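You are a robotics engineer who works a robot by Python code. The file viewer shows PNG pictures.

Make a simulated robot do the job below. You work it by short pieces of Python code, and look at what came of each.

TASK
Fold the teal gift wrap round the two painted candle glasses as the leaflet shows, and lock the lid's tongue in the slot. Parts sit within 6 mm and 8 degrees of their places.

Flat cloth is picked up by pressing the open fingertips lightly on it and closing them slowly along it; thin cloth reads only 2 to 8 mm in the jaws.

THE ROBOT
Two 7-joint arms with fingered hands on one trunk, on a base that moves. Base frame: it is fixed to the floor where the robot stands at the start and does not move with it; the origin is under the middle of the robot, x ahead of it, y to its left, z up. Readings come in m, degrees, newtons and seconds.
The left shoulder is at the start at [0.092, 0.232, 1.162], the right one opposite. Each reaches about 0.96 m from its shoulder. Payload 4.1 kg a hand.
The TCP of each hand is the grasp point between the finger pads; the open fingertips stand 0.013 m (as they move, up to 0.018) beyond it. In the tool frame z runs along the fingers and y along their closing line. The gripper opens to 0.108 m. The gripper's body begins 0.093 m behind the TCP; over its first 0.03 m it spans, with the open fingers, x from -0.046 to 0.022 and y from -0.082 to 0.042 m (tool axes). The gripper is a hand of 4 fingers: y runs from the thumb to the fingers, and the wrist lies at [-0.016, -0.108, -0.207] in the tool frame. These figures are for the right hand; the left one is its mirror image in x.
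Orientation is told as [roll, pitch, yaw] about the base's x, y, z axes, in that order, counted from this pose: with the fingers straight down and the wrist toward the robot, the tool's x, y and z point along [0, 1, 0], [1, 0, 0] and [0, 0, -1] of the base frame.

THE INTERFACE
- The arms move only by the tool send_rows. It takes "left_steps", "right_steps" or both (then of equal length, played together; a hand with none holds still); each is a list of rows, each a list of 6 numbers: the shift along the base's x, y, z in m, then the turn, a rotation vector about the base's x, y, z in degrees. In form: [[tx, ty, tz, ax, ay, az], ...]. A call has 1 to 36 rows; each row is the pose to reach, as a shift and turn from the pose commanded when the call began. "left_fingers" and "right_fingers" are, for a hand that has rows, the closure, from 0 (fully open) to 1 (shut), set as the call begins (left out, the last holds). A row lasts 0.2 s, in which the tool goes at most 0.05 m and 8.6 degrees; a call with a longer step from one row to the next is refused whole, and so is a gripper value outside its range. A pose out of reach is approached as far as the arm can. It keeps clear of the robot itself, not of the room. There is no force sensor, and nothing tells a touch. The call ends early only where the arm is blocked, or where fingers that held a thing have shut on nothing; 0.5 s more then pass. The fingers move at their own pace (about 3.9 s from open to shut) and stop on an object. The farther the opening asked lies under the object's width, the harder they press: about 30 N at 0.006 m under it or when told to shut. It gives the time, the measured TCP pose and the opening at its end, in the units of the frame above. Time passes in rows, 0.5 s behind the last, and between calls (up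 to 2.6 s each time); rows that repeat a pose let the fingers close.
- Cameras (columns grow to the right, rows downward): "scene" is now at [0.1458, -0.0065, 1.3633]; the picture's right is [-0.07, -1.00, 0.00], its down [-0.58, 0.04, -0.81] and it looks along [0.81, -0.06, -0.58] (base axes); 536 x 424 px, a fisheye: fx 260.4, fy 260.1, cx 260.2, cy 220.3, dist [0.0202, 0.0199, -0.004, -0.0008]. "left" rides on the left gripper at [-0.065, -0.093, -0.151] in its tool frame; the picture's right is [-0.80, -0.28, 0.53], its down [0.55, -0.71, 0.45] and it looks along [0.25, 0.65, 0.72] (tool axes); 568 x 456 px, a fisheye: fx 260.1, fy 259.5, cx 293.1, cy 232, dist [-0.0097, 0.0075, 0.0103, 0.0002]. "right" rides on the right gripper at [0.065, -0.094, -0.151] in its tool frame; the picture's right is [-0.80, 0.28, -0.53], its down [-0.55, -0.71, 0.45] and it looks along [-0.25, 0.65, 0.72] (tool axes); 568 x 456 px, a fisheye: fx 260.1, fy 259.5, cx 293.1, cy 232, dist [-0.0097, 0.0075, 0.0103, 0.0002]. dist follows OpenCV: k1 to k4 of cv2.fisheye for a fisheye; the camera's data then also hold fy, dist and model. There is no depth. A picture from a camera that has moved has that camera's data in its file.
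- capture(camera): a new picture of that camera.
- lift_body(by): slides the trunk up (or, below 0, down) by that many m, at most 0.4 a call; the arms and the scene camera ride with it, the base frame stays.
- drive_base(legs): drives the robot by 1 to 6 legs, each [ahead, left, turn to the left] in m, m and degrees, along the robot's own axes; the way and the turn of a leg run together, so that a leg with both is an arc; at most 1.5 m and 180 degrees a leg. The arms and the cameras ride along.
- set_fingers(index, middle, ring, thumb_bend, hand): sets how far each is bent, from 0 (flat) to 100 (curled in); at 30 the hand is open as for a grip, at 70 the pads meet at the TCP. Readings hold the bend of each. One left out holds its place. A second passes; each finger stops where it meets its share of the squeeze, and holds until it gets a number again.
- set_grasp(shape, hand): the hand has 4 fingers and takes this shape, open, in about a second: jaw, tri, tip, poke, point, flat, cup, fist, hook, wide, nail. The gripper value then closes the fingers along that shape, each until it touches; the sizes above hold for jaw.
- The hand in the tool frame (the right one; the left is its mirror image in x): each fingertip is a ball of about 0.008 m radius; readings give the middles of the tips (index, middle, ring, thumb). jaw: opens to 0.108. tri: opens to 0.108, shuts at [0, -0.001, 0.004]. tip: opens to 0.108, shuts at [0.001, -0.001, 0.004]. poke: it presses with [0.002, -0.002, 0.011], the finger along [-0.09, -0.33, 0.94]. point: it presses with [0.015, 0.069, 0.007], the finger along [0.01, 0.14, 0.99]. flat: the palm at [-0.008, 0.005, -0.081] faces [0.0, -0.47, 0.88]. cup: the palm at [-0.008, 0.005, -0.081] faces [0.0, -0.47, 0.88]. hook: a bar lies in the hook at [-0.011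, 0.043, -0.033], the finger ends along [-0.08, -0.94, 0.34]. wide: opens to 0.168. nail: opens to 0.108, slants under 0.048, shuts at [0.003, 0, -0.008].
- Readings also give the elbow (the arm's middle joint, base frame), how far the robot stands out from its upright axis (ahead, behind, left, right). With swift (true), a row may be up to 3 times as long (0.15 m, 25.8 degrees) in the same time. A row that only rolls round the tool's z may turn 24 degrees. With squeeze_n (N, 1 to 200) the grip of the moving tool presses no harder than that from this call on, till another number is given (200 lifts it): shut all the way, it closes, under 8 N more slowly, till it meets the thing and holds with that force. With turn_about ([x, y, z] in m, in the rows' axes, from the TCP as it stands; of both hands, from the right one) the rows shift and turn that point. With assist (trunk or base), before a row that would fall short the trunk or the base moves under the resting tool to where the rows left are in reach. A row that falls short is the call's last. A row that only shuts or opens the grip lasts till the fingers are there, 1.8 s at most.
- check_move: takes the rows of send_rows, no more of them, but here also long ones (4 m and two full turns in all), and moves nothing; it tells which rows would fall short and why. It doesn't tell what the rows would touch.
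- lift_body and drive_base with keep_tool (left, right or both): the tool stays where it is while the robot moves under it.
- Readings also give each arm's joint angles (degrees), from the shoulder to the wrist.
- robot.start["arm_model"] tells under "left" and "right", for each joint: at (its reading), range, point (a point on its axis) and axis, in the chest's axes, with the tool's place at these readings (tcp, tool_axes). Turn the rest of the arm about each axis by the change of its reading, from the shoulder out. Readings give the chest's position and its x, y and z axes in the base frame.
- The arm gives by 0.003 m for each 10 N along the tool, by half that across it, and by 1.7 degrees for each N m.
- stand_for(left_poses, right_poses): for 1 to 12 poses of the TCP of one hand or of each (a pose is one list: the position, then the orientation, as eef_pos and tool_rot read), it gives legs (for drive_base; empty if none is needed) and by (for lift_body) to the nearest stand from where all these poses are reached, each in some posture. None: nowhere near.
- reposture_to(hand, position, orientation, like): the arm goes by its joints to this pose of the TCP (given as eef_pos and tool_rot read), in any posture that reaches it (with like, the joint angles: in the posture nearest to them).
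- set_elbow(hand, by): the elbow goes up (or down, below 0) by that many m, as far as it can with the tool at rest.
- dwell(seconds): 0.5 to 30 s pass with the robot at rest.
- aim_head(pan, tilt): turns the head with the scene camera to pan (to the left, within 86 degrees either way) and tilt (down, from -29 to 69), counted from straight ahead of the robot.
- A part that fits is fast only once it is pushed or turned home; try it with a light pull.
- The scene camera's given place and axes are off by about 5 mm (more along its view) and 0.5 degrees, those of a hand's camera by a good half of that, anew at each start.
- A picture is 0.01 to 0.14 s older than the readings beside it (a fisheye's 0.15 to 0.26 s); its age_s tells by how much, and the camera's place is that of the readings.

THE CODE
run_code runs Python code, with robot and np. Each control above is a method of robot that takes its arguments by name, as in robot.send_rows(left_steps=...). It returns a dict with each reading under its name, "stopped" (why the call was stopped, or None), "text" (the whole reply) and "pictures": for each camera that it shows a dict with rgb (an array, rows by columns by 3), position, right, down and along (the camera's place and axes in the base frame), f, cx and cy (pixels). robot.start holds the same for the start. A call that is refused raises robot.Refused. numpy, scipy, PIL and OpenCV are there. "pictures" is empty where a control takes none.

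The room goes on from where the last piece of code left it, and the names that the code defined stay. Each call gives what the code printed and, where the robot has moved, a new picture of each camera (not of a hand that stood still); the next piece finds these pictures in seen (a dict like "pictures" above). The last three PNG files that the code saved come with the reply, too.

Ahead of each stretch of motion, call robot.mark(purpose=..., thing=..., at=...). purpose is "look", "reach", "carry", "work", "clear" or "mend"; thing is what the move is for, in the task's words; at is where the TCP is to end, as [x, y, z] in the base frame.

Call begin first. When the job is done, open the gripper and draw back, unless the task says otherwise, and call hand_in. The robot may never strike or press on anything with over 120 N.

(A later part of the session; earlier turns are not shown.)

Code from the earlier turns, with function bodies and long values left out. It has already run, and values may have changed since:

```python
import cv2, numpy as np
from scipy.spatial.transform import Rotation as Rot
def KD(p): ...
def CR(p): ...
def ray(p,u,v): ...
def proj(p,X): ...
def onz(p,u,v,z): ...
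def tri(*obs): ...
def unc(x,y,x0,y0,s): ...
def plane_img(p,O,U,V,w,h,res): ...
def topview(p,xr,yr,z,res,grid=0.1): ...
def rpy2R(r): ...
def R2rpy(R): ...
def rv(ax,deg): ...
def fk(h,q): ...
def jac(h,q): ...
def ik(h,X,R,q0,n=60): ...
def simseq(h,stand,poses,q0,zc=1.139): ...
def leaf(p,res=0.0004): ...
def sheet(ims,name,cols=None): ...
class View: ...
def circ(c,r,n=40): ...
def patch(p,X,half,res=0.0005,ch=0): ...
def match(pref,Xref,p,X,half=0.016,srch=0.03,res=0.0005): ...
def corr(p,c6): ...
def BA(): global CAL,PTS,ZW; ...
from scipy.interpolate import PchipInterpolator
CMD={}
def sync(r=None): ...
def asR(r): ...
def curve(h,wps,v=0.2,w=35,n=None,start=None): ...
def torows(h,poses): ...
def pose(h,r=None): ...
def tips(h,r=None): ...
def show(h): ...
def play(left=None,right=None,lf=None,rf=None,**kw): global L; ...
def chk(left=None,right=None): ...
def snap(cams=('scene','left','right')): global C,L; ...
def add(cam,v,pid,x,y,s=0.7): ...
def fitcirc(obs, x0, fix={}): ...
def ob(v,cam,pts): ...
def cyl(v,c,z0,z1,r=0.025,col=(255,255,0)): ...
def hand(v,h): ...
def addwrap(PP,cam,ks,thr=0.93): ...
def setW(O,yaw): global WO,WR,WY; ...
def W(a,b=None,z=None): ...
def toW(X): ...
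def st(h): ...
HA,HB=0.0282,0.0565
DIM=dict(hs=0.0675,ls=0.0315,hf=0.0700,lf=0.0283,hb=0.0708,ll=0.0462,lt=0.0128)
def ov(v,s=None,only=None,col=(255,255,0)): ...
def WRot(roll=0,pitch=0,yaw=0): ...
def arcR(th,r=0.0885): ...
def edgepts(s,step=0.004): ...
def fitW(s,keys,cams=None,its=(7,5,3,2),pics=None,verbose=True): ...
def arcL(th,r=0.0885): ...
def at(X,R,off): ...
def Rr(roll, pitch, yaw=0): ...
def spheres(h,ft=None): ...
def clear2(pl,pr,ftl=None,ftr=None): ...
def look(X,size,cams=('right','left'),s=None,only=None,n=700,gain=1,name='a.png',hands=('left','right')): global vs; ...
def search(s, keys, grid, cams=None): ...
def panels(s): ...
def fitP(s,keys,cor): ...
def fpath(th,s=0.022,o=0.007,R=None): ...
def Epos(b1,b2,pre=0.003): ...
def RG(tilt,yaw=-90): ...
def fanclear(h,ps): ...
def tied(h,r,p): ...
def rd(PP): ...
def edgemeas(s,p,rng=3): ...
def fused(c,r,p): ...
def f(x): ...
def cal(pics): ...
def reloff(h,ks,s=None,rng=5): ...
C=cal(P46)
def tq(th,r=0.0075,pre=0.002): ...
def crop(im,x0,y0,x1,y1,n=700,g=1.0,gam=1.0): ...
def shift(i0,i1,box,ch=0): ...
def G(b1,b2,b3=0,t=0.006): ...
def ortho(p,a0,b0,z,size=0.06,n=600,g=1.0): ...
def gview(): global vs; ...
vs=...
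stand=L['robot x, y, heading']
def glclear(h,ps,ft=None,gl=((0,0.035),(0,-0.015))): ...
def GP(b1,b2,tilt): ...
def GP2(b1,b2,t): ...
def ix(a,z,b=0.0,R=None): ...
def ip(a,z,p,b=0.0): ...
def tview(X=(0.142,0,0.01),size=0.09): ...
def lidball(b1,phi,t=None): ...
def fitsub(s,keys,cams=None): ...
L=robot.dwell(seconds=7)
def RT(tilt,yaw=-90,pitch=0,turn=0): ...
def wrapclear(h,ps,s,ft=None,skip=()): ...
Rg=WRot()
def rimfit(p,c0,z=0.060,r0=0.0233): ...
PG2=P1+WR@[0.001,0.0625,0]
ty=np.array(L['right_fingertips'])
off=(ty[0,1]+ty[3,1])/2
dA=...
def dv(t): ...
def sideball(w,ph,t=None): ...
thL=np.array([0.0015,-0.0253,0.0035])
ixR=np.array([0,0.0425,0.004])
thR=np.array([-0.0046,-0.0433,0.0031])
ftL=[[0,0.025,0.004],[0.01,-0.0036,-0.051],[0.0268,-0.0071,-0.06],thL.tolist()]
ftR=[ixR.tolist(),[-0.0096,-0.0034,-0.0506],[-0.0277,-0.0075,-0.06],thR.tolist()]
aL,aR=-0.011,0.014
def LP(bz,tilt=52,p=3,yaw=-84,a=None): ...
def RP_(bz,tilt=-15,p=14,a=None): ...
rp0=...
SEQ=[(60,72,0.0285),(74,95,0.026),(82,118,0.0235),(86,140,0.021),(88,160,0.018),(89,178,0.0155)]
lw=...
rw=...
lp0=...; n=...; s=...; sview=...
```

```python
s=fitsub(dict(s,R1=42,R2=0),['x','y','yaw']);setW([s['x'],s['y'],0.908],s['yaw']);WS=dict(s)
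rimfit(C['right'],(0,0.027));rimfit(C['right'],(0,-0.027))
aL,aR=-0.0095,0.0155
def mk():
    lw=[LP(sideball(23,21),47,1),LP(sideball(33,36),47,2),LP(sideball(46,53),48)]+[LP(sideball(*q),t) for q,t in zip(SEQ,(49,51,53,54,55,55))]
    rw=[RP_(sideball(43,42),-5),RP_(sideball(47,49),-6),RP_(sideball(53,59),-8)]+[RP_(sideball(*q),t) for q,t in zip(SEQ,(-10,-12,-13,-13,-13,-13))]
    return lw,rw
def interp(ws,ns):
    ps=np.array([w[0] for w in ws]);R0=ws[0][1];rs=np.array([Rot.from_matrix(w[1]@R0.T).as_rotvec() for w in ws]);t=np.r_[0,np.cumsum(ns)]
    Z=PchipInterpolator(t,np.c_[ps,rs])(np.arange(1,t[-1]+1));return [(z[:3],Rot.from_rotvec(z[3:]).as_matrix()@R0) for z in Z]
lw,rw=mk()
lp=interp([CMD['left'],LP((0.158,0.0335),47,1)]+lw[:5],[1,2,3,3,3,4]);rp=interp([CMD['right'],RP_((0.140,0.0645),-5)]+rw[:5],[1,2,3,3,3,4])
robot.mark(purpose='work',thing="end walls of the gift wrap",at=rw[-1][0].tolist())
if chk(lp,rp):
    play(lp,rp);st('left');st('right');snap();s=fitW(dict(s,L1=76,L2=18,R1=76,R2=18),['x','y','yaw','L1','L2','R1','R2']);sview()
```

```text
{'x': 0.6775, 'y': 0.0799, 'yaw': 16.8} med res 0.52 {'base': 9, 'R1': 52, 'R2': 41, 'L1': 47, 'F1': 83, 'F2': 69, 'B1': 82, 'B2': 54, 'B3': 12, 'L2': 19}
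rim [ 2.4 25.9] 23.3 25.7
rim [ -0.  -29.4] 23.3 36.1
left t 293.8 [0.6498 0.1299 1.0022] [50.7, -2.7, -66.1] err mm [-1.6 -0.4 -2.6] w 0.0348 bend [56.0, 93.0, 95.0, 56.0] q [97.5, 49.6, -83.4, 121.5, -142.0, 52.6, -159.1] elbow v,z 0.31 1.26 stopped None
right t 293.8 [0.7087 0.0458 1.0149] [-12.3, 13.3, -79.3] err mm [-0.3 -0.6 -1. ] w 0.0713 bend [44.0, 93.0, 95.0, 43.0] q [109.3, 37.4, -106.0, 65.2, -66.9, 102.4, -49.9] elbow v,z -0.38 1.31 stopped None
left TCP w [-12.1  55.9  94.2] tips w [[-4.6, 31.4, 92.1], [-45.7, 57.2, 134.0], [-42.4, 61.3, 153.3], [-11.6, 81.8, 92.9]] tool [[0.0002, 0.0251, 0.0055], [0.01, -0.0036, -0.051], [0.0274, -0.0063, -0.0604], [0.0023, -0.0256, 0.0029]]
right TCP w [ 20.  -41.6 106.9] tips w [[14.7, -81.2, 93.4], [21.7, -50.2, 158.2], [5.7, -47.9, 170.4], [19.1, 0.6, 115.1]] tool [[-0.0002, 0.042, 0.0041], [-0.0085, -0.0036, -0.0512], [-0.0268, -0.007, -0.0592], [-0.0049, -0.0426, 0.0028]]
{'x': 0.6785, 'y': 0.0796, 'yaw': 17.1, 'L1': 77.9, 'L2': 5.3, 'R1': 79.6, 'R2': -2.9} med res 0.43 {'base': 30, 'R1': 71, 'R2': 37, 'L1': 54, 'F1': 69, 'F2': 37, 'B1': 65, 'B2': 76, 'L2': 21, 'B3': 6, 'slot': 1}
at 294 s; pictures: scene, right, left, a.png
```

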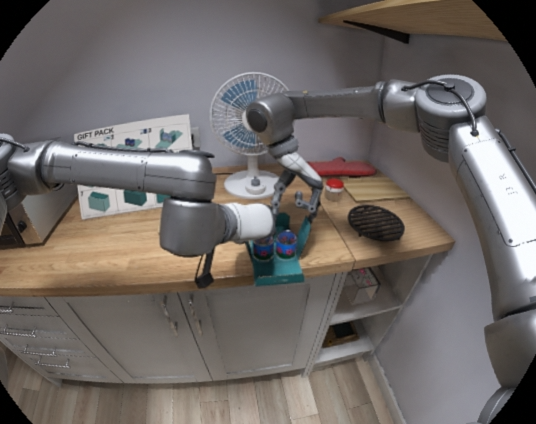

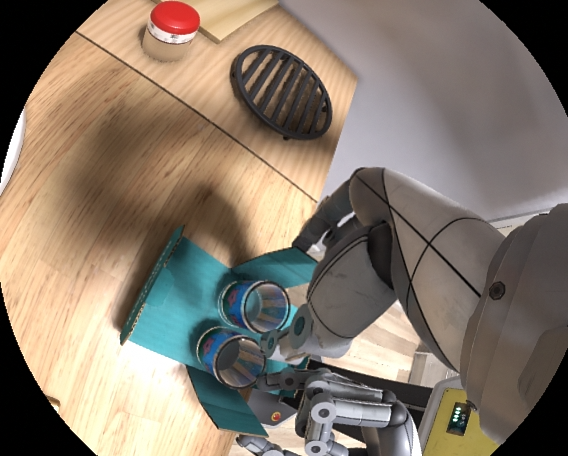

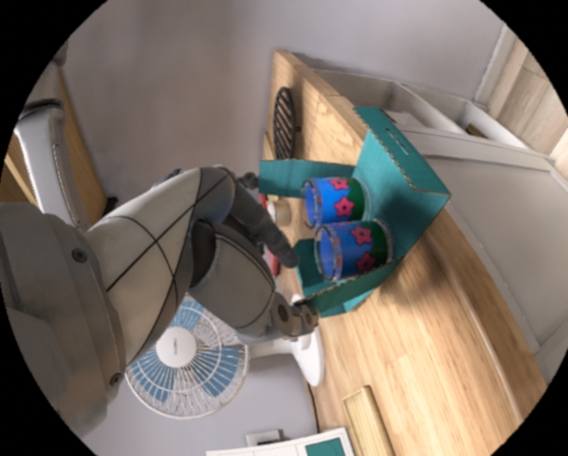

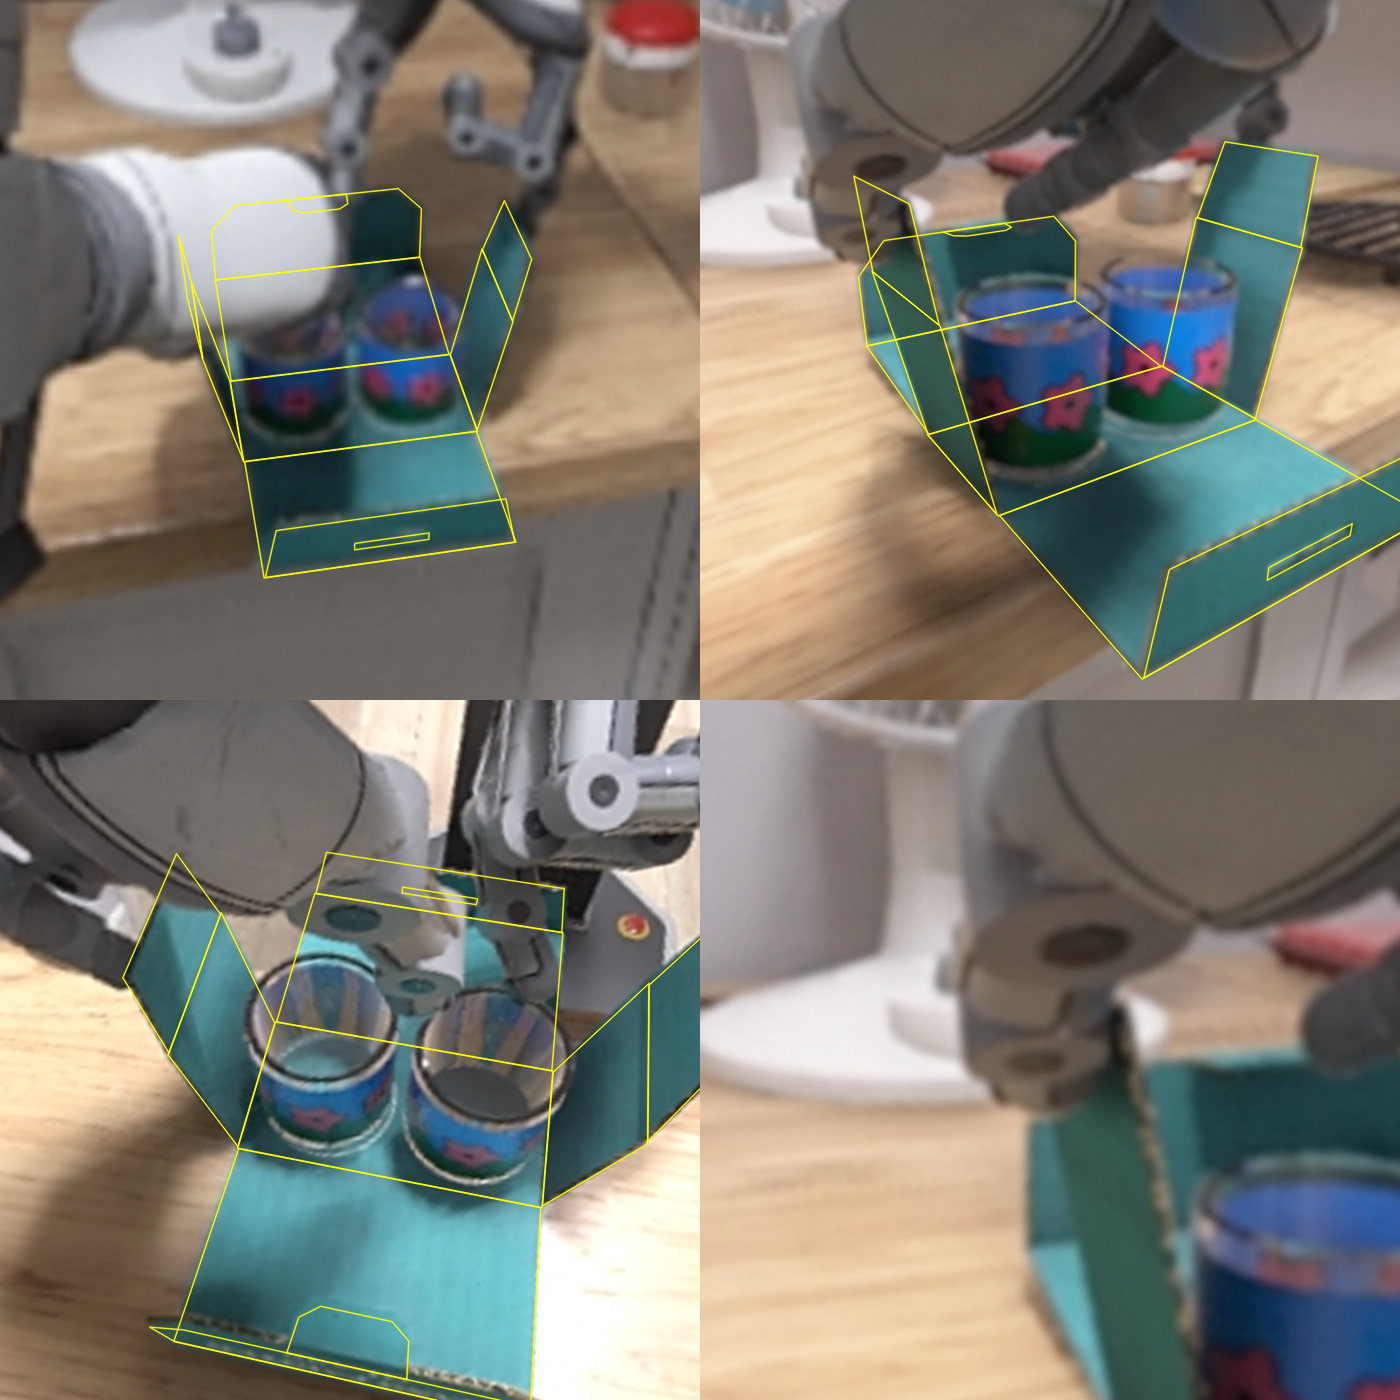

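```python
lp=interp([CMD['left'],LP((0.070,0.0935),52),LP((0.059,0.092),53)],[6,7]);rp=interp([CMD['right'],RP_((0.070,0.0925),-13),RP_((0.059,0.091),-13)],[6,7])
robot.mark(purpose='work',thing="end flaps of the gift wrap",at=rw[-1][0].tolist())
if chk(lp,rp) and clear2(lp,rp)>0.005:
    play(lp,rp);st('left');st('right');snap();s=fitW(dict(s,L1=88,L2=25,R1=88,R2=25),['x','y','yaw','L1','L2','R1','R2']);sview(0.24,0.05)
```

```text
hand-hand clearance (0.013, 6, 'f0', 'thumb')
left t 296.9 [0.6568 0.1058 1.0009] [52.8, -2.7, -66.1] err mm [-1.  -3.1 -1.3] w 0.035 bend [56.0, 93.0, 95.0, 56.0] q [97.3, 45.4, -82.7, 120.7, -145.2, 56.3, -157.6] elbow v,z 0.28 1.25 stopped None
right t 296.9 [0.7042 0.0672 1.012 ] [-13.5, 13.2, -79.6] err mm [ 1.4 -0.6 -0.3] w 0.0708 bend [44.0, 93.0, 95.0, 43.0] q [109.6, 34.1, -106.7, 62.2, -64.8, 103.0, -50.2] elbow v,z -0.35 1.30 stopped None
left TCP w [-12.4  30.8  92.9] tips w [[-4.8, 6.4, 90.9], [-47.4, 31.9, 131.5], [-44.8, 35.9, 150.9], [-11.9, 56.7, 91.8]] tool [[0.0002, 0.0251, 0.0055], [0.01, -0.0036, -0.051], [0.0274, -0.0063, -0.0604], [0.0023, -0.0256, 0.0029]]
right TCP w [ 21.9 -19.8 104. ] tips w [[16.3, -59.4, 90.6], [24.6, -28.5, 155.2], [8.9, -26.2, 167.7], [21.1, 22.4, 112.2]] tool [[-0.0002, 0.042, 0.0041], [-0.0085, -0.0036, -0.0512], [-0.0268, -0.007, -0.0592], [-0.0049, -0.0426, 0.0028]]
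{'x': 0.6785, 'y': 0.0791, 'yaw': 17.1, 'L1': 94.4, 'L2': 0.3, 'R1': 92.3, 'R2': 4.2} med res 0.41 {'base': 30, 'R1': 58, 'R2': 28, 'L1': 32, 'F1': 82, 'F2': 35, 'L2': 6, 'B1': 50, 'B2': 45, 'B3': 4}
at 297 s; pictures: scene, right, left, a.png
```

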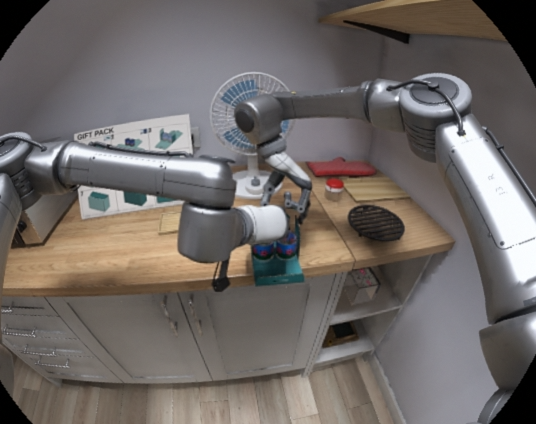

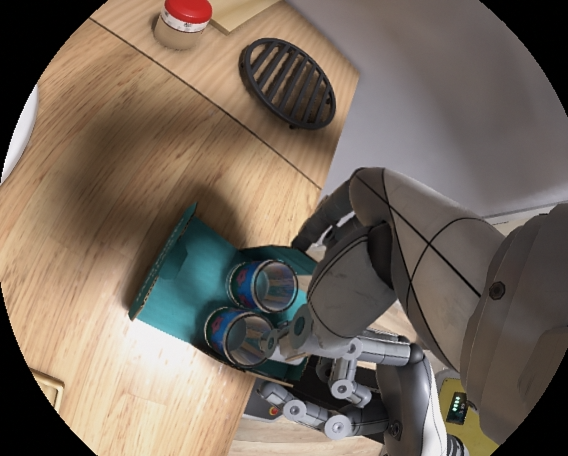

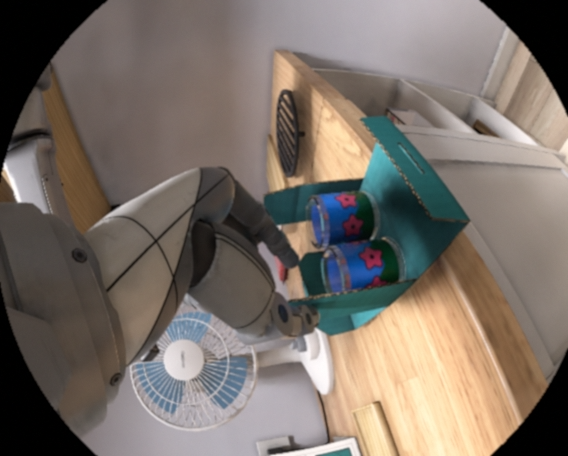

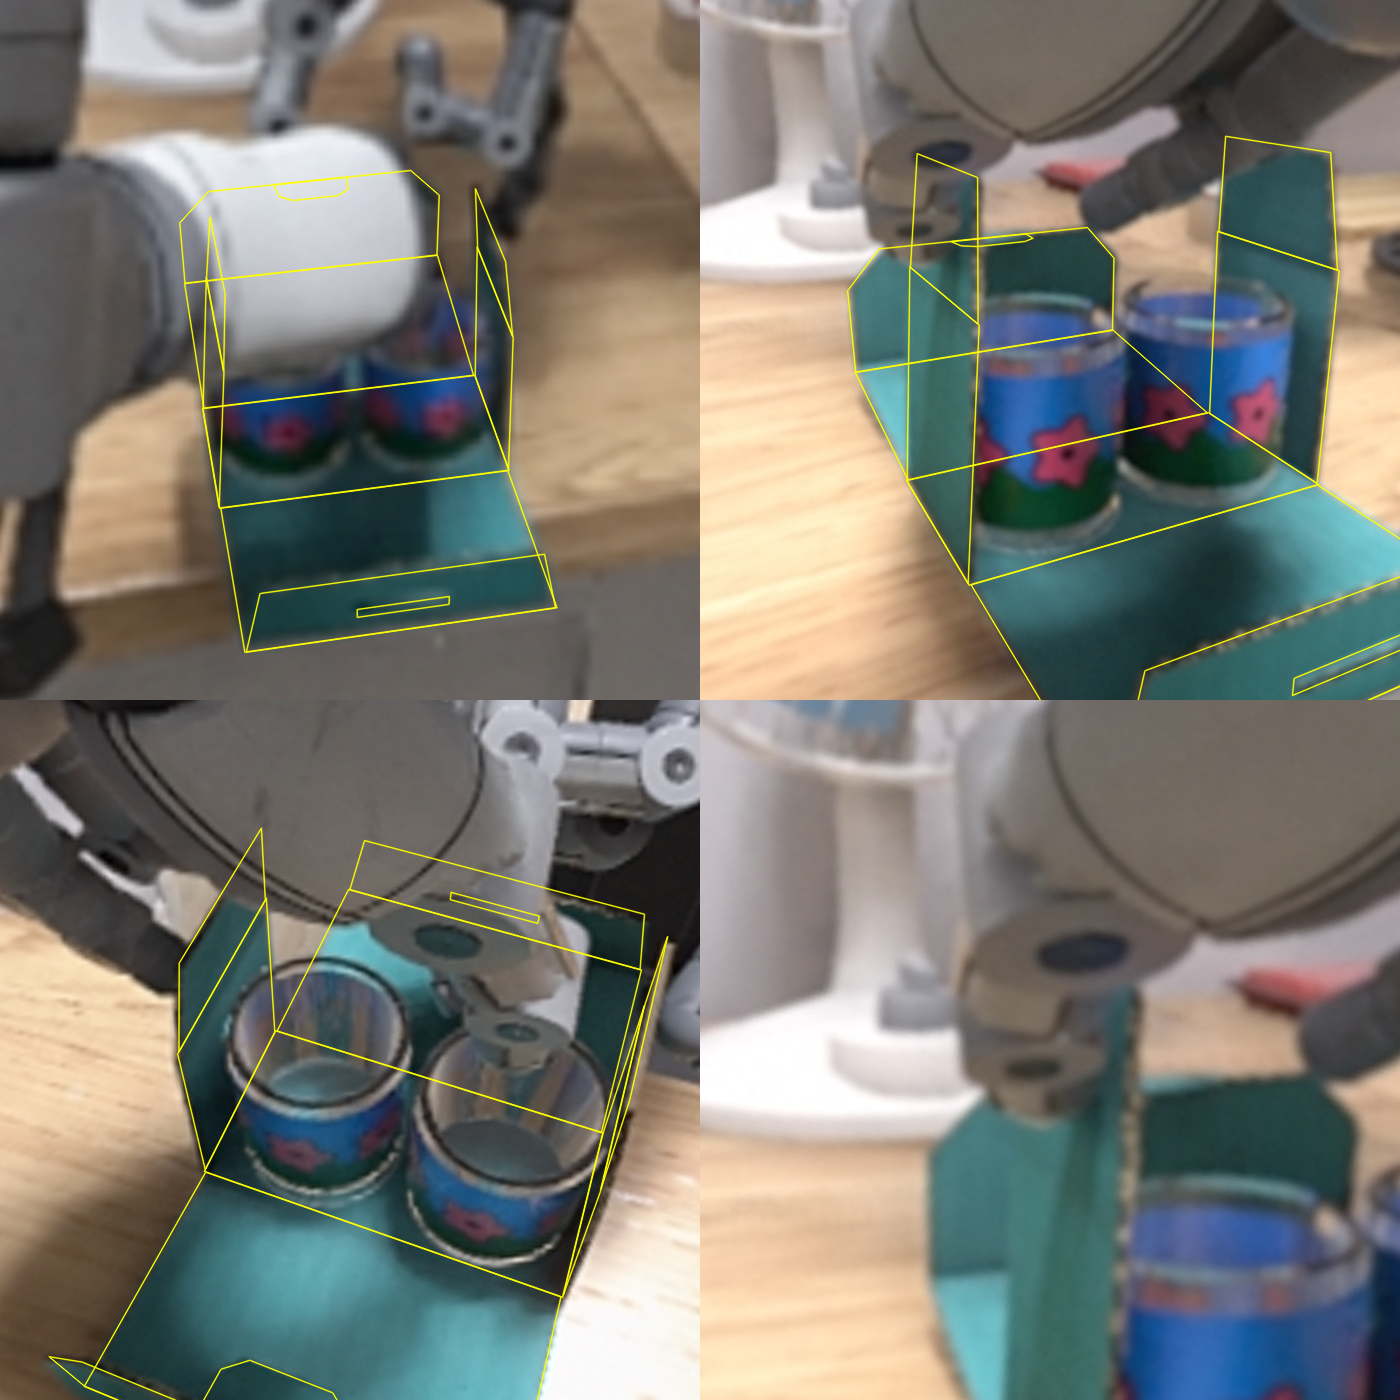

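```python
db=0.001
lp=interp([CMD['left'],LP((0.058+db,0.0965),53),LP((0.049+db,0.0955),54),LP((0.041+db,0.0915),54)],[3,6,6]);rp=interp([CMD['right'],RP_((0.058-db,0.096),-13),RP_((0.049-db,0.095),-13),RP_((0.041-db,0.091),-13)],[3,6,6])
if chk(lp,rp) and clear2(lp,rp)>0.005:
    play(lp,rp);st('left');st('right');snap();s=fitW(dict(s,L1=97,L2=36,R1=97,R2=36),['x','y','yaw','L1','L2','R1','R2']);sview(0.24,0.05)
    sheet([v.im for v in vs[:3]]+[ortho(C['right'],0,0,0.003,0.14,700,1.3)],'a.png',2)
```

```text
hand-hand clearance (0.016, 0, 'f0', 'thumb')
left t 300.3 [0.6611 0.0912 0.9985] [53.6, -2.9, -66.2] err mm [-1.5 -1.4 -3.2] w 0.0329 bend [56.0, 93.0, 95.0, 58.0] q [97.3, 42.6, -82.4, 119.6, -146.7, 58.1, -156.8] elbow v,z 0.27 1.25 stopped None
right t 300.3 [0.698  0.0858 1.0111] [-13.5, 13.1, -79.6] err mm [ 0.7 -0.2 -1.2] w 0.0698 bend [44.0, 93.0, 95.0, 43.0] q [109.5, 31.6, -106.2, 60.3, -64.3, 103.7, -49.4] elbow v,z -0.34 1.30 stopped None
left TCP w [-12.5  15.6  90.5] tips w [[-4.9, -8.9, 88.7], [-48.0, 16.8, 128.6], [-45.7, 20.8, 148.0], [-12.6, 40.5, 89.7]] tool [[0.0002, 0.0251, 0.0055], [0.01, -0.0036, -0.051], [0.0274, -0.0063, -0.0604], [0.0021, -0.0247, 0.0021]]
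right TCP w [ 21.3  -0.2 103.1] tips w [[15.8, -41.2, 89.7], [24.1, -8.8, 154.3], [8.3, -6.5, 166.8], [20.6, 42.0, 111.2]] tool [[0.0, 0.0433, 0.0038], [-0.0085, -0.0036, -0.0512], [-0.0268, -0.007, -0.0592], [-0.0049, -0.0426, 0.0028]]
{'x': 0.6793, 'y': 0.0793, 'yaw': 17.5, 'L1': 95.7, 'L2': 40.5, 'R1': 97.2, 'R2': 34.6} med res 0.53 {'base': 26, 'R1': 42, 'L1': 31, 'F1': 69, 'F2': 22, 'R2': 18, 'L2': 13, 'B1': 59, 'B2': 51}
at 300 s; pictures: scene, right, left, a.png
```

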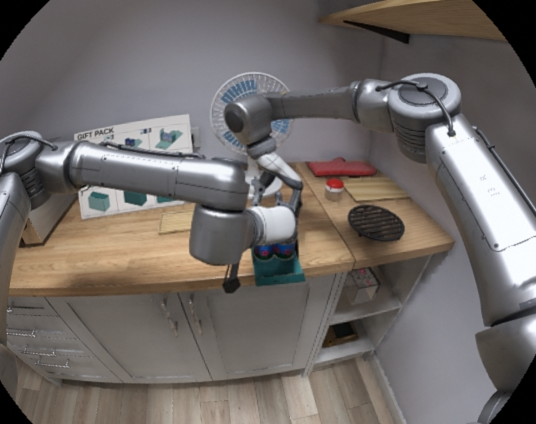

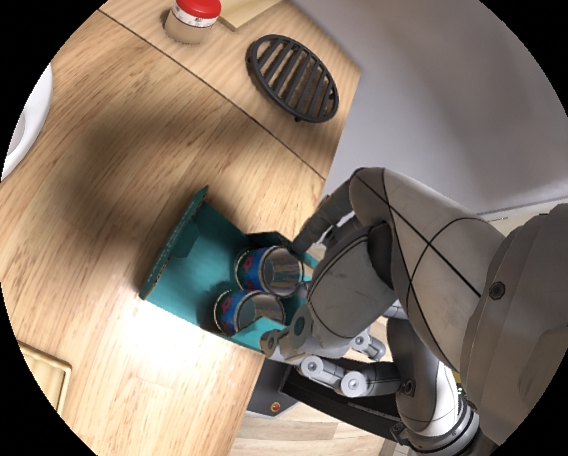

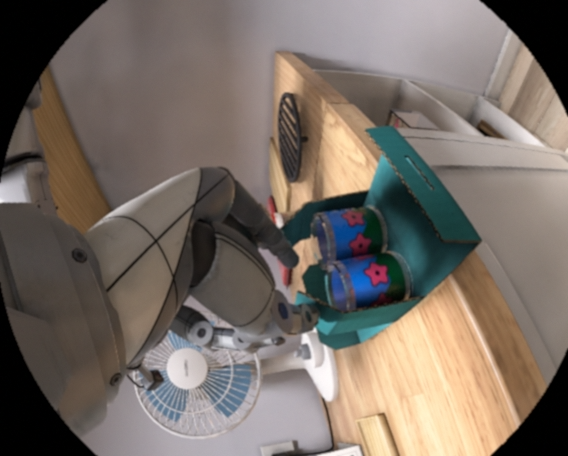

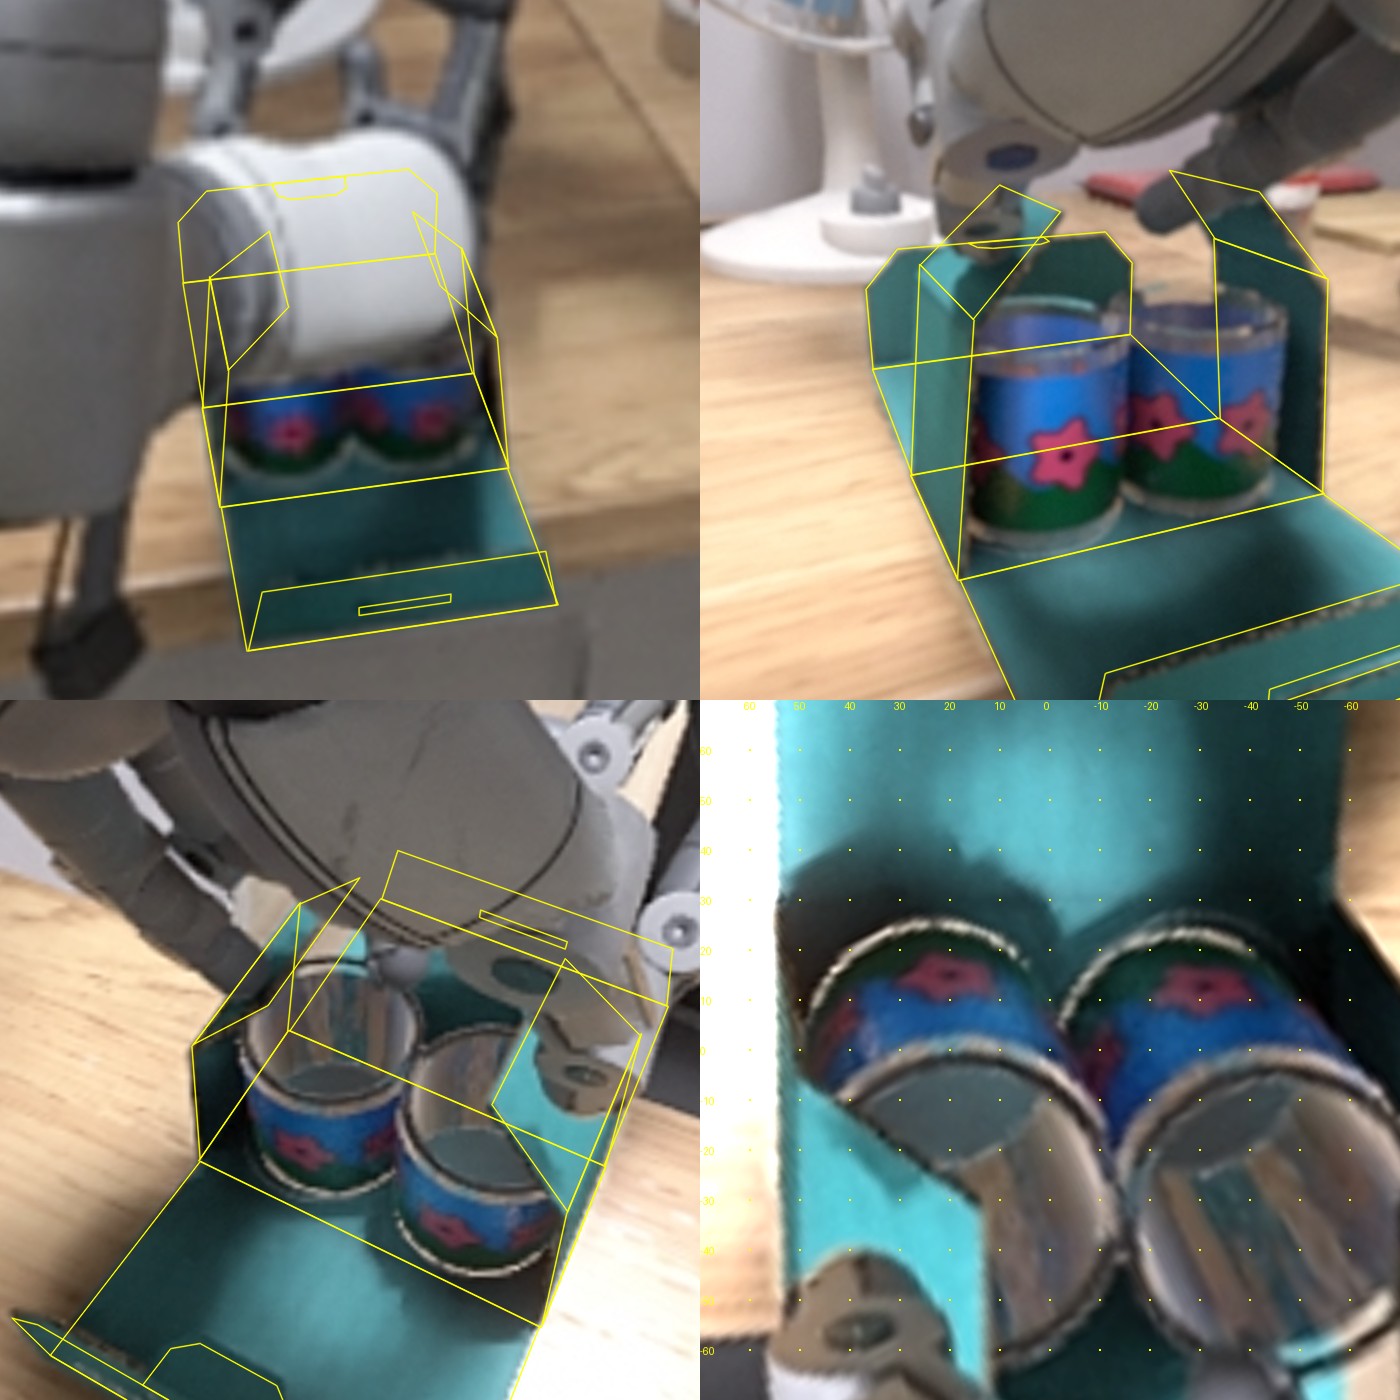

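```python
Wp=[(0.0392,0.0868),(0.0448,0.0838),(0.0430,0.0802)]
lp=interp([CMD['left']]+[LP((b+db,z+0.001),55) for b,z in Wp],[3,5,5]);rp=interp([CMD['right']]+[RP_((b-db,z+dz),-13,p) for (b,z),p,dz in zip(Wp,(12,8,6),(0.0005,0.0005,0.002))],[3,5,5])
if chk(lp,rp) and clear2(lp,rp)>0.003:
    play(lp,rp);st('left');st('right');snap();s=fitW(dict(s,L1=91,L2=84,R1=91,R2=84),['x','y','yaw','L1','L2','R1','R2']);sview(0.22,0.05)
    sheet([v.im for v in vs[:3]]+[View(C['left'],W(0,0.02,0.06),0.14,700,gain=1.3).im],'a.png',2)
```

```text
hand-hand clearance (0.011, 11, 'thumb', 'thumb')
left t 303.4 [0.6605 0.0939 0.9893] [54.5, -3.0, -66.3] err mm [-1.5 -0.6 -2.1] w 0.0348 bend [57.0, 93.0, 95.0, 56.0] q [95.9, 42.4, -82.8, 120.4, -149.4, 58.9, -156.1] elbow v,z 0.27 1.24 stopped None
right t 303.4 [0.697  0.0849 0.9981] [-13.2, 5.0, -78.1] err mm [ 0.7 -0.4  0.2] w 0.0705 bend [43.0, 93.0, 95.0, 43.0] q [110.0, 26.6, -109.2, 57.4, -67.2, 107.1, -49.7] elbow v,z -0.30 1.29 stopped None
left TCP w [-12.3  18.4  81.3] tips w [[-6.3, -5.1, 79.8], [-48.4, 19.6, 118.8], [-46.4, 23.6, 138.3], [-12.3, 43.2, 80.5]] tool [[-0.0005, 0.0239, 0.0041], [0.01, -0.0036, -0.051], [0.0274, -0.0063, -0.0604], [0.0021, -0.0247, 0.0021]]
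right TCP w [20.1 -0.8 90.1] tips w [[15.7, -44.0, 81.8], [23.4, -2.0, 142.0], [7.7, 1.7, 154.2], [18.3, 42.1, 92.2]] tool [[0.0003, 0.044, 0.0045], [-0.0085, -0.0036, -0.0512], [-0.0268, -0.007, -0.0592], [-0.0049, -0.0426, 0.0028]]
{'x': 0.6794, 'y': 0.079, 'yaw': 18.1, 'L1': 87.5, 'L2': 86.7, 'R1': 95.0, 'R2': 57.8} med res 0.55 {'base': 44, 'R1': 43, 'R2': 17, 'L1': 41, 'F1': 68, 'F2': 30, 'L2': 10, 'B1': 57, 'B2': 47}
at 303 s; pictures: scene, right, left, a.png
```

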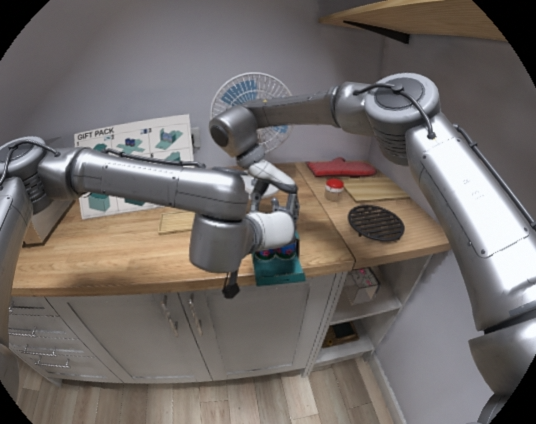

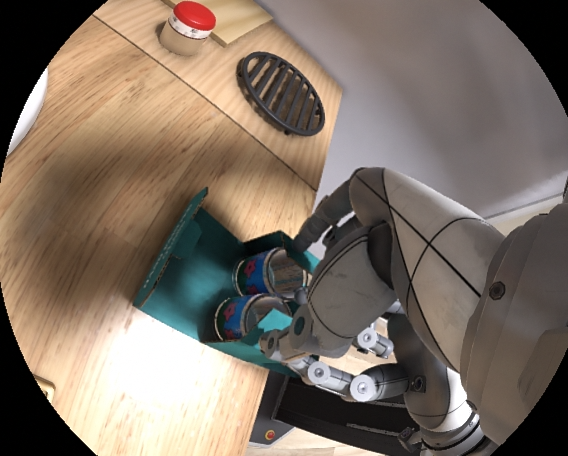

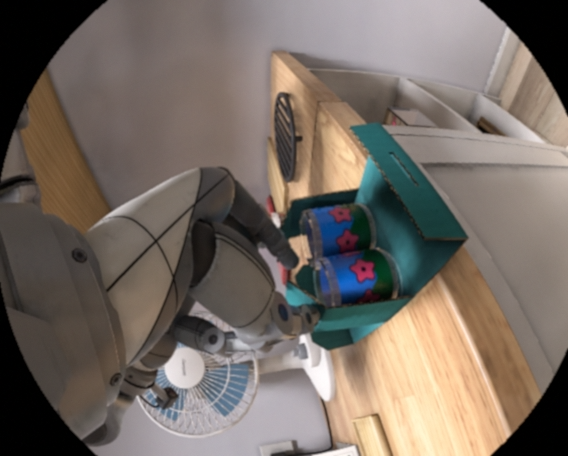

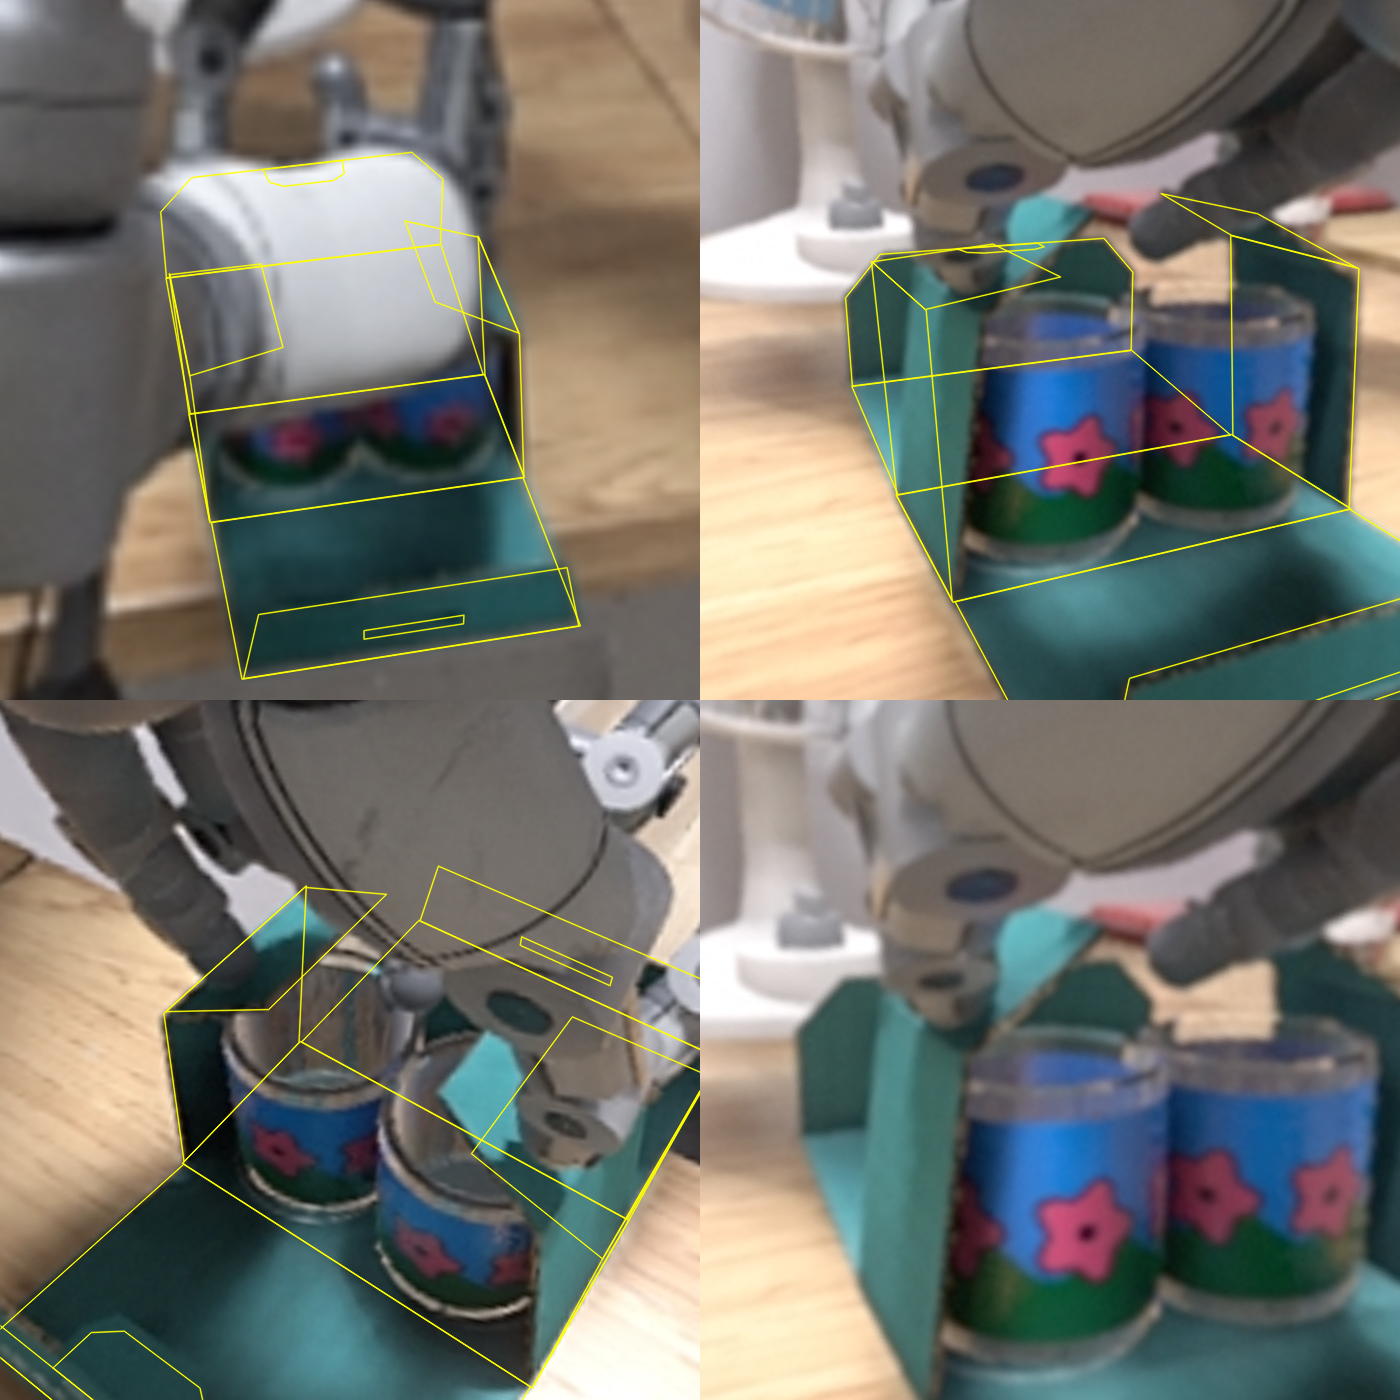

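```python
s=fitsub(dict(s,L1=98,L2=50,R1=95,R2=62),['x','y','yaw','L1','L2','R1','R2'])
vs=[View(C['left'],W(0,0.03,0.06),0.13,700,gain=1.4),View(C['right'],W(0,0.0,0.06),0.15,700,gain=1.5),View(C['left'],W(0,0.03,0.06),0.13,700,gain=1.4),View(C['right'],W(0,0.0,0.06),0.15,700,gain=1.5)]
for v in vs[2:]:ov(v,s,None);hand(v,'left');hand(v,'right')
sheet([v.im for v in vs],'a.png',2)
```

```text
{'x': 0.6791, 'y': 0.079, 'yaw': 18.1, 'L1': 98.2, 'L2': 45.2, 'R1': 95.1, 'R2': 57.3} med res 0.55 {'base': 44, 'R1': 43, 'R2': 17, 'L1': 55, 'F1': 68, 'F2': 30, 'L2': 9, 'B1': 58, 'B2': 47}
at 303 s; pictures: a.png
```

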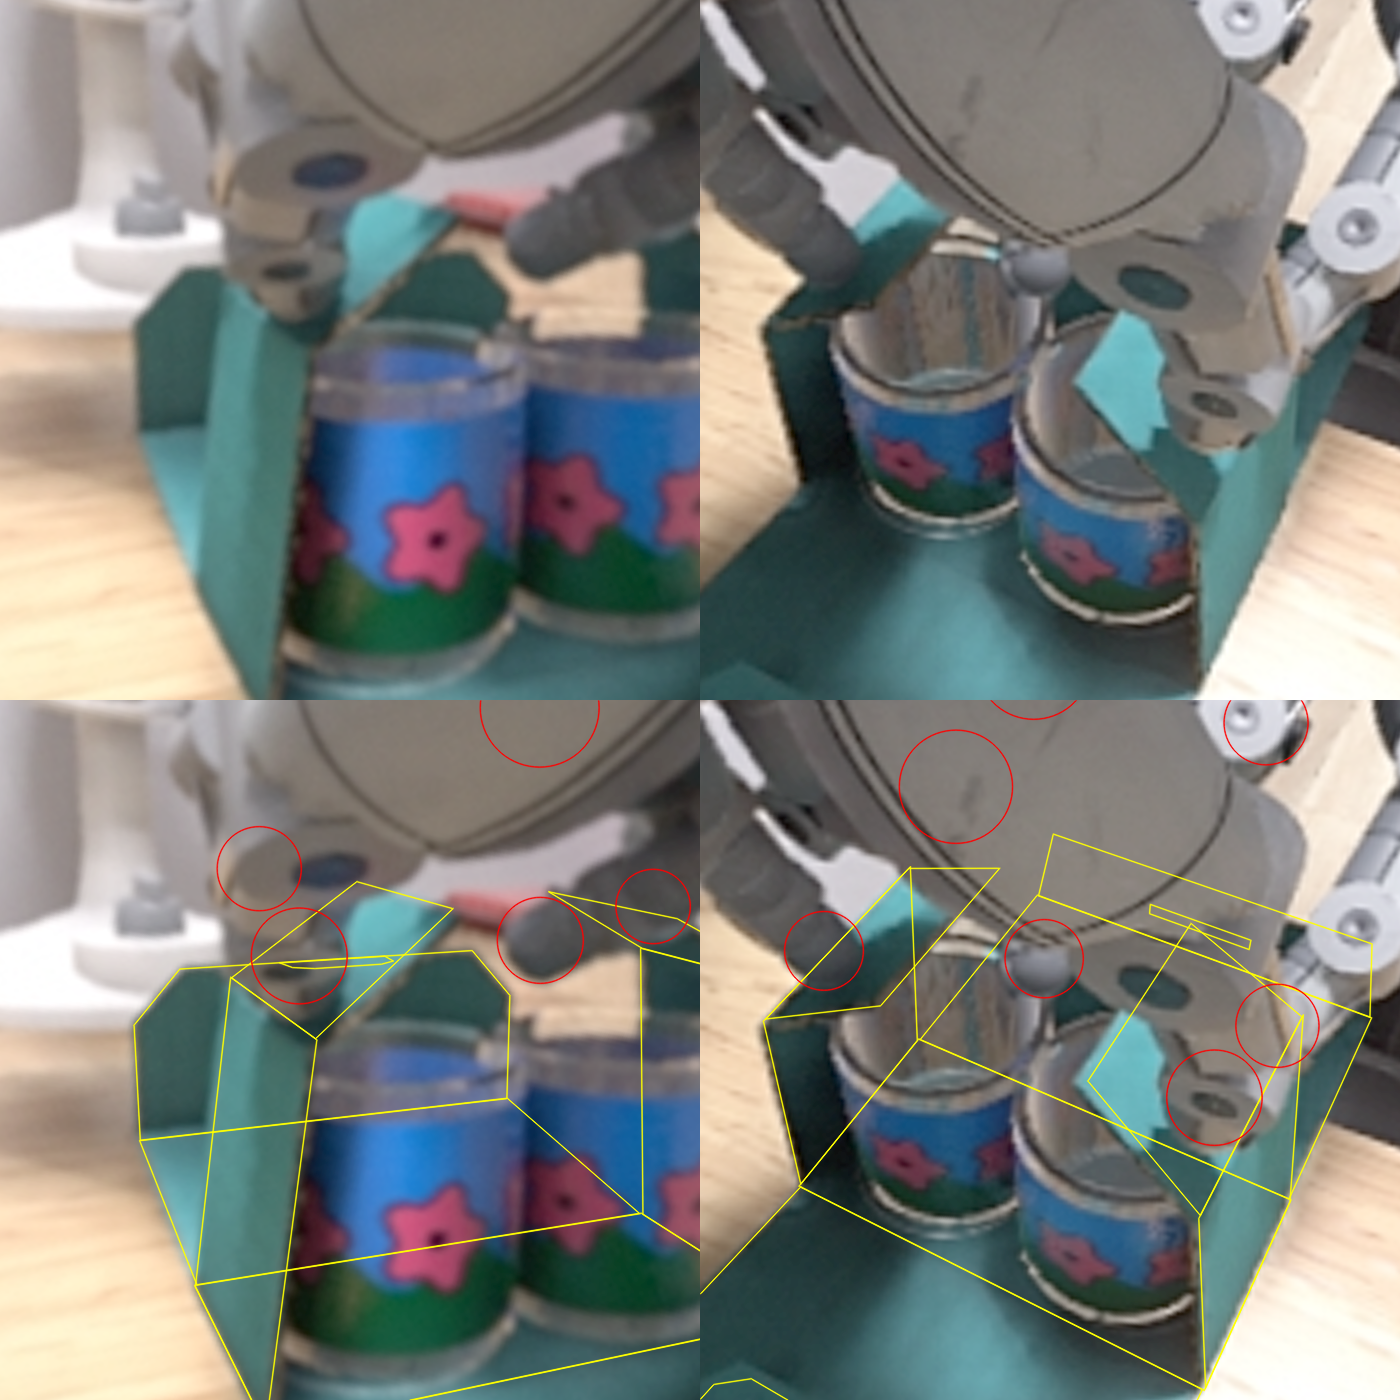

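```python
setW([s['x'],s['y'],0.908],s['yaw']);WS=dict(s);st('right');st('left');print(toW(CMD['right'][0]),toW(CMD['left'][0]))
def RH_(b,z,p=0,a=0.018,tilt=-13): return (W(a,b,z),RT(tilt,-93,p))
rp=interp([CMD['right'],RH_(0,0.093,5),RH_(0,0.091,2)],[3,3])
if chk(right=rp) and clear2([pose('left')],rp)>0.003:
    play(right=rp,rf=0.52);st('right');snap();s=fitsub(dict(s,L1=98,L2=48,R1=96.5,R2=60),['x','y','yaw','L1','L2','R1','R2'])
    def fview():
        global vs
        vs=[View(C['left'],W(0,0.02,0.06),0.15,700,gain=1.4),View(C['right'],W(0,0.0,0.06),0.15,700,gain=1.5),View(C['left'],W(0,0.02,0.06),0.15,700,gain=1.4),View(C['right'],W(0,0.0,0.06),0.15,700,gain=1.5)]
        for v in vs[2:]:ov(v,s,None);hand(v,'left');hand(v,'right')
        sheet([v.im for v in vs],'a.png',2)
    fview()
```

```text
right TCP w [18.9  0.1 90.1] tips w [[13.5, -43.0, 81.8], [22.2, -1.2, 142.0], [6.6, 2.8, 154.2], [18.1, 43.0, 92.2]] tool [[0.0003, 0.044, 0.0045], [-0.0085, -0.0036, -0.0512], [-0.0268, -0.007, -0.0592], [-0.0049, -0.0426, 0.0028]]
left TCP w [-13.   20.   81.3] tips w [[-7.6, -3.6, 79.8], [-49.1, 22.1, 118.8], [-47.0, 26.0, 138.3], [-12.5, 44.8, 80.5]] tool [[-0.0005, 0.0239, 0.0041], [0.01, -0.0036, -0.051], [0.0274, -0.0063, -0.0604], [0.0021, -0.0247, 0.0021]]
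[0.0183 0.0006 0.0899] [-0.0113  0.0201  0.0834]
hand-hand clearance (0.011, 5, 'thumb', 'thumb')
right t 305.3 [0.6971 0.0846 0.9984] [-13.2, 1.1, -75.6] err mm [ 0.9  0.  -0.6] w 0.032 bend [67.0, 95.0, 97.0, 61.0] q [112.7, 23.9, -114.7, 56.8, -65.5, 106.5, -52.2] elbow v,z -0.28 1.30 stopped None
right TCP w [18.9 -0.3 90.4] tips w [[19.8, -14.7, 87.7], [22.0, 2.7, 145.5], [7.7, 6.2, 157.4], [21.0, 12.4, 90.7]] tool [[0.0023, 0.0144, 0.0019], [-0.0097, -0.0042, -0.0542], [-0.0266, -0.007, -0.0625], [0.0012, -0.0128, -0.0003]]
{'x': 0.6799, 'y': 0.0782, 'yaw': 17.8, 'L1': 97.2, 'L2': 41.0, 'R1': 88.5, 'R2': 60.0} med res 0.65 {'base': 38, 'R1': 25, 'R2': 12, 'L1': 52, 'F1': 66, 'F2': 33, 'L2': 6, 'B1': 61, 'B2': 47, 'slot': 7}
at 305 s; pictures: scene, right, a.png
```

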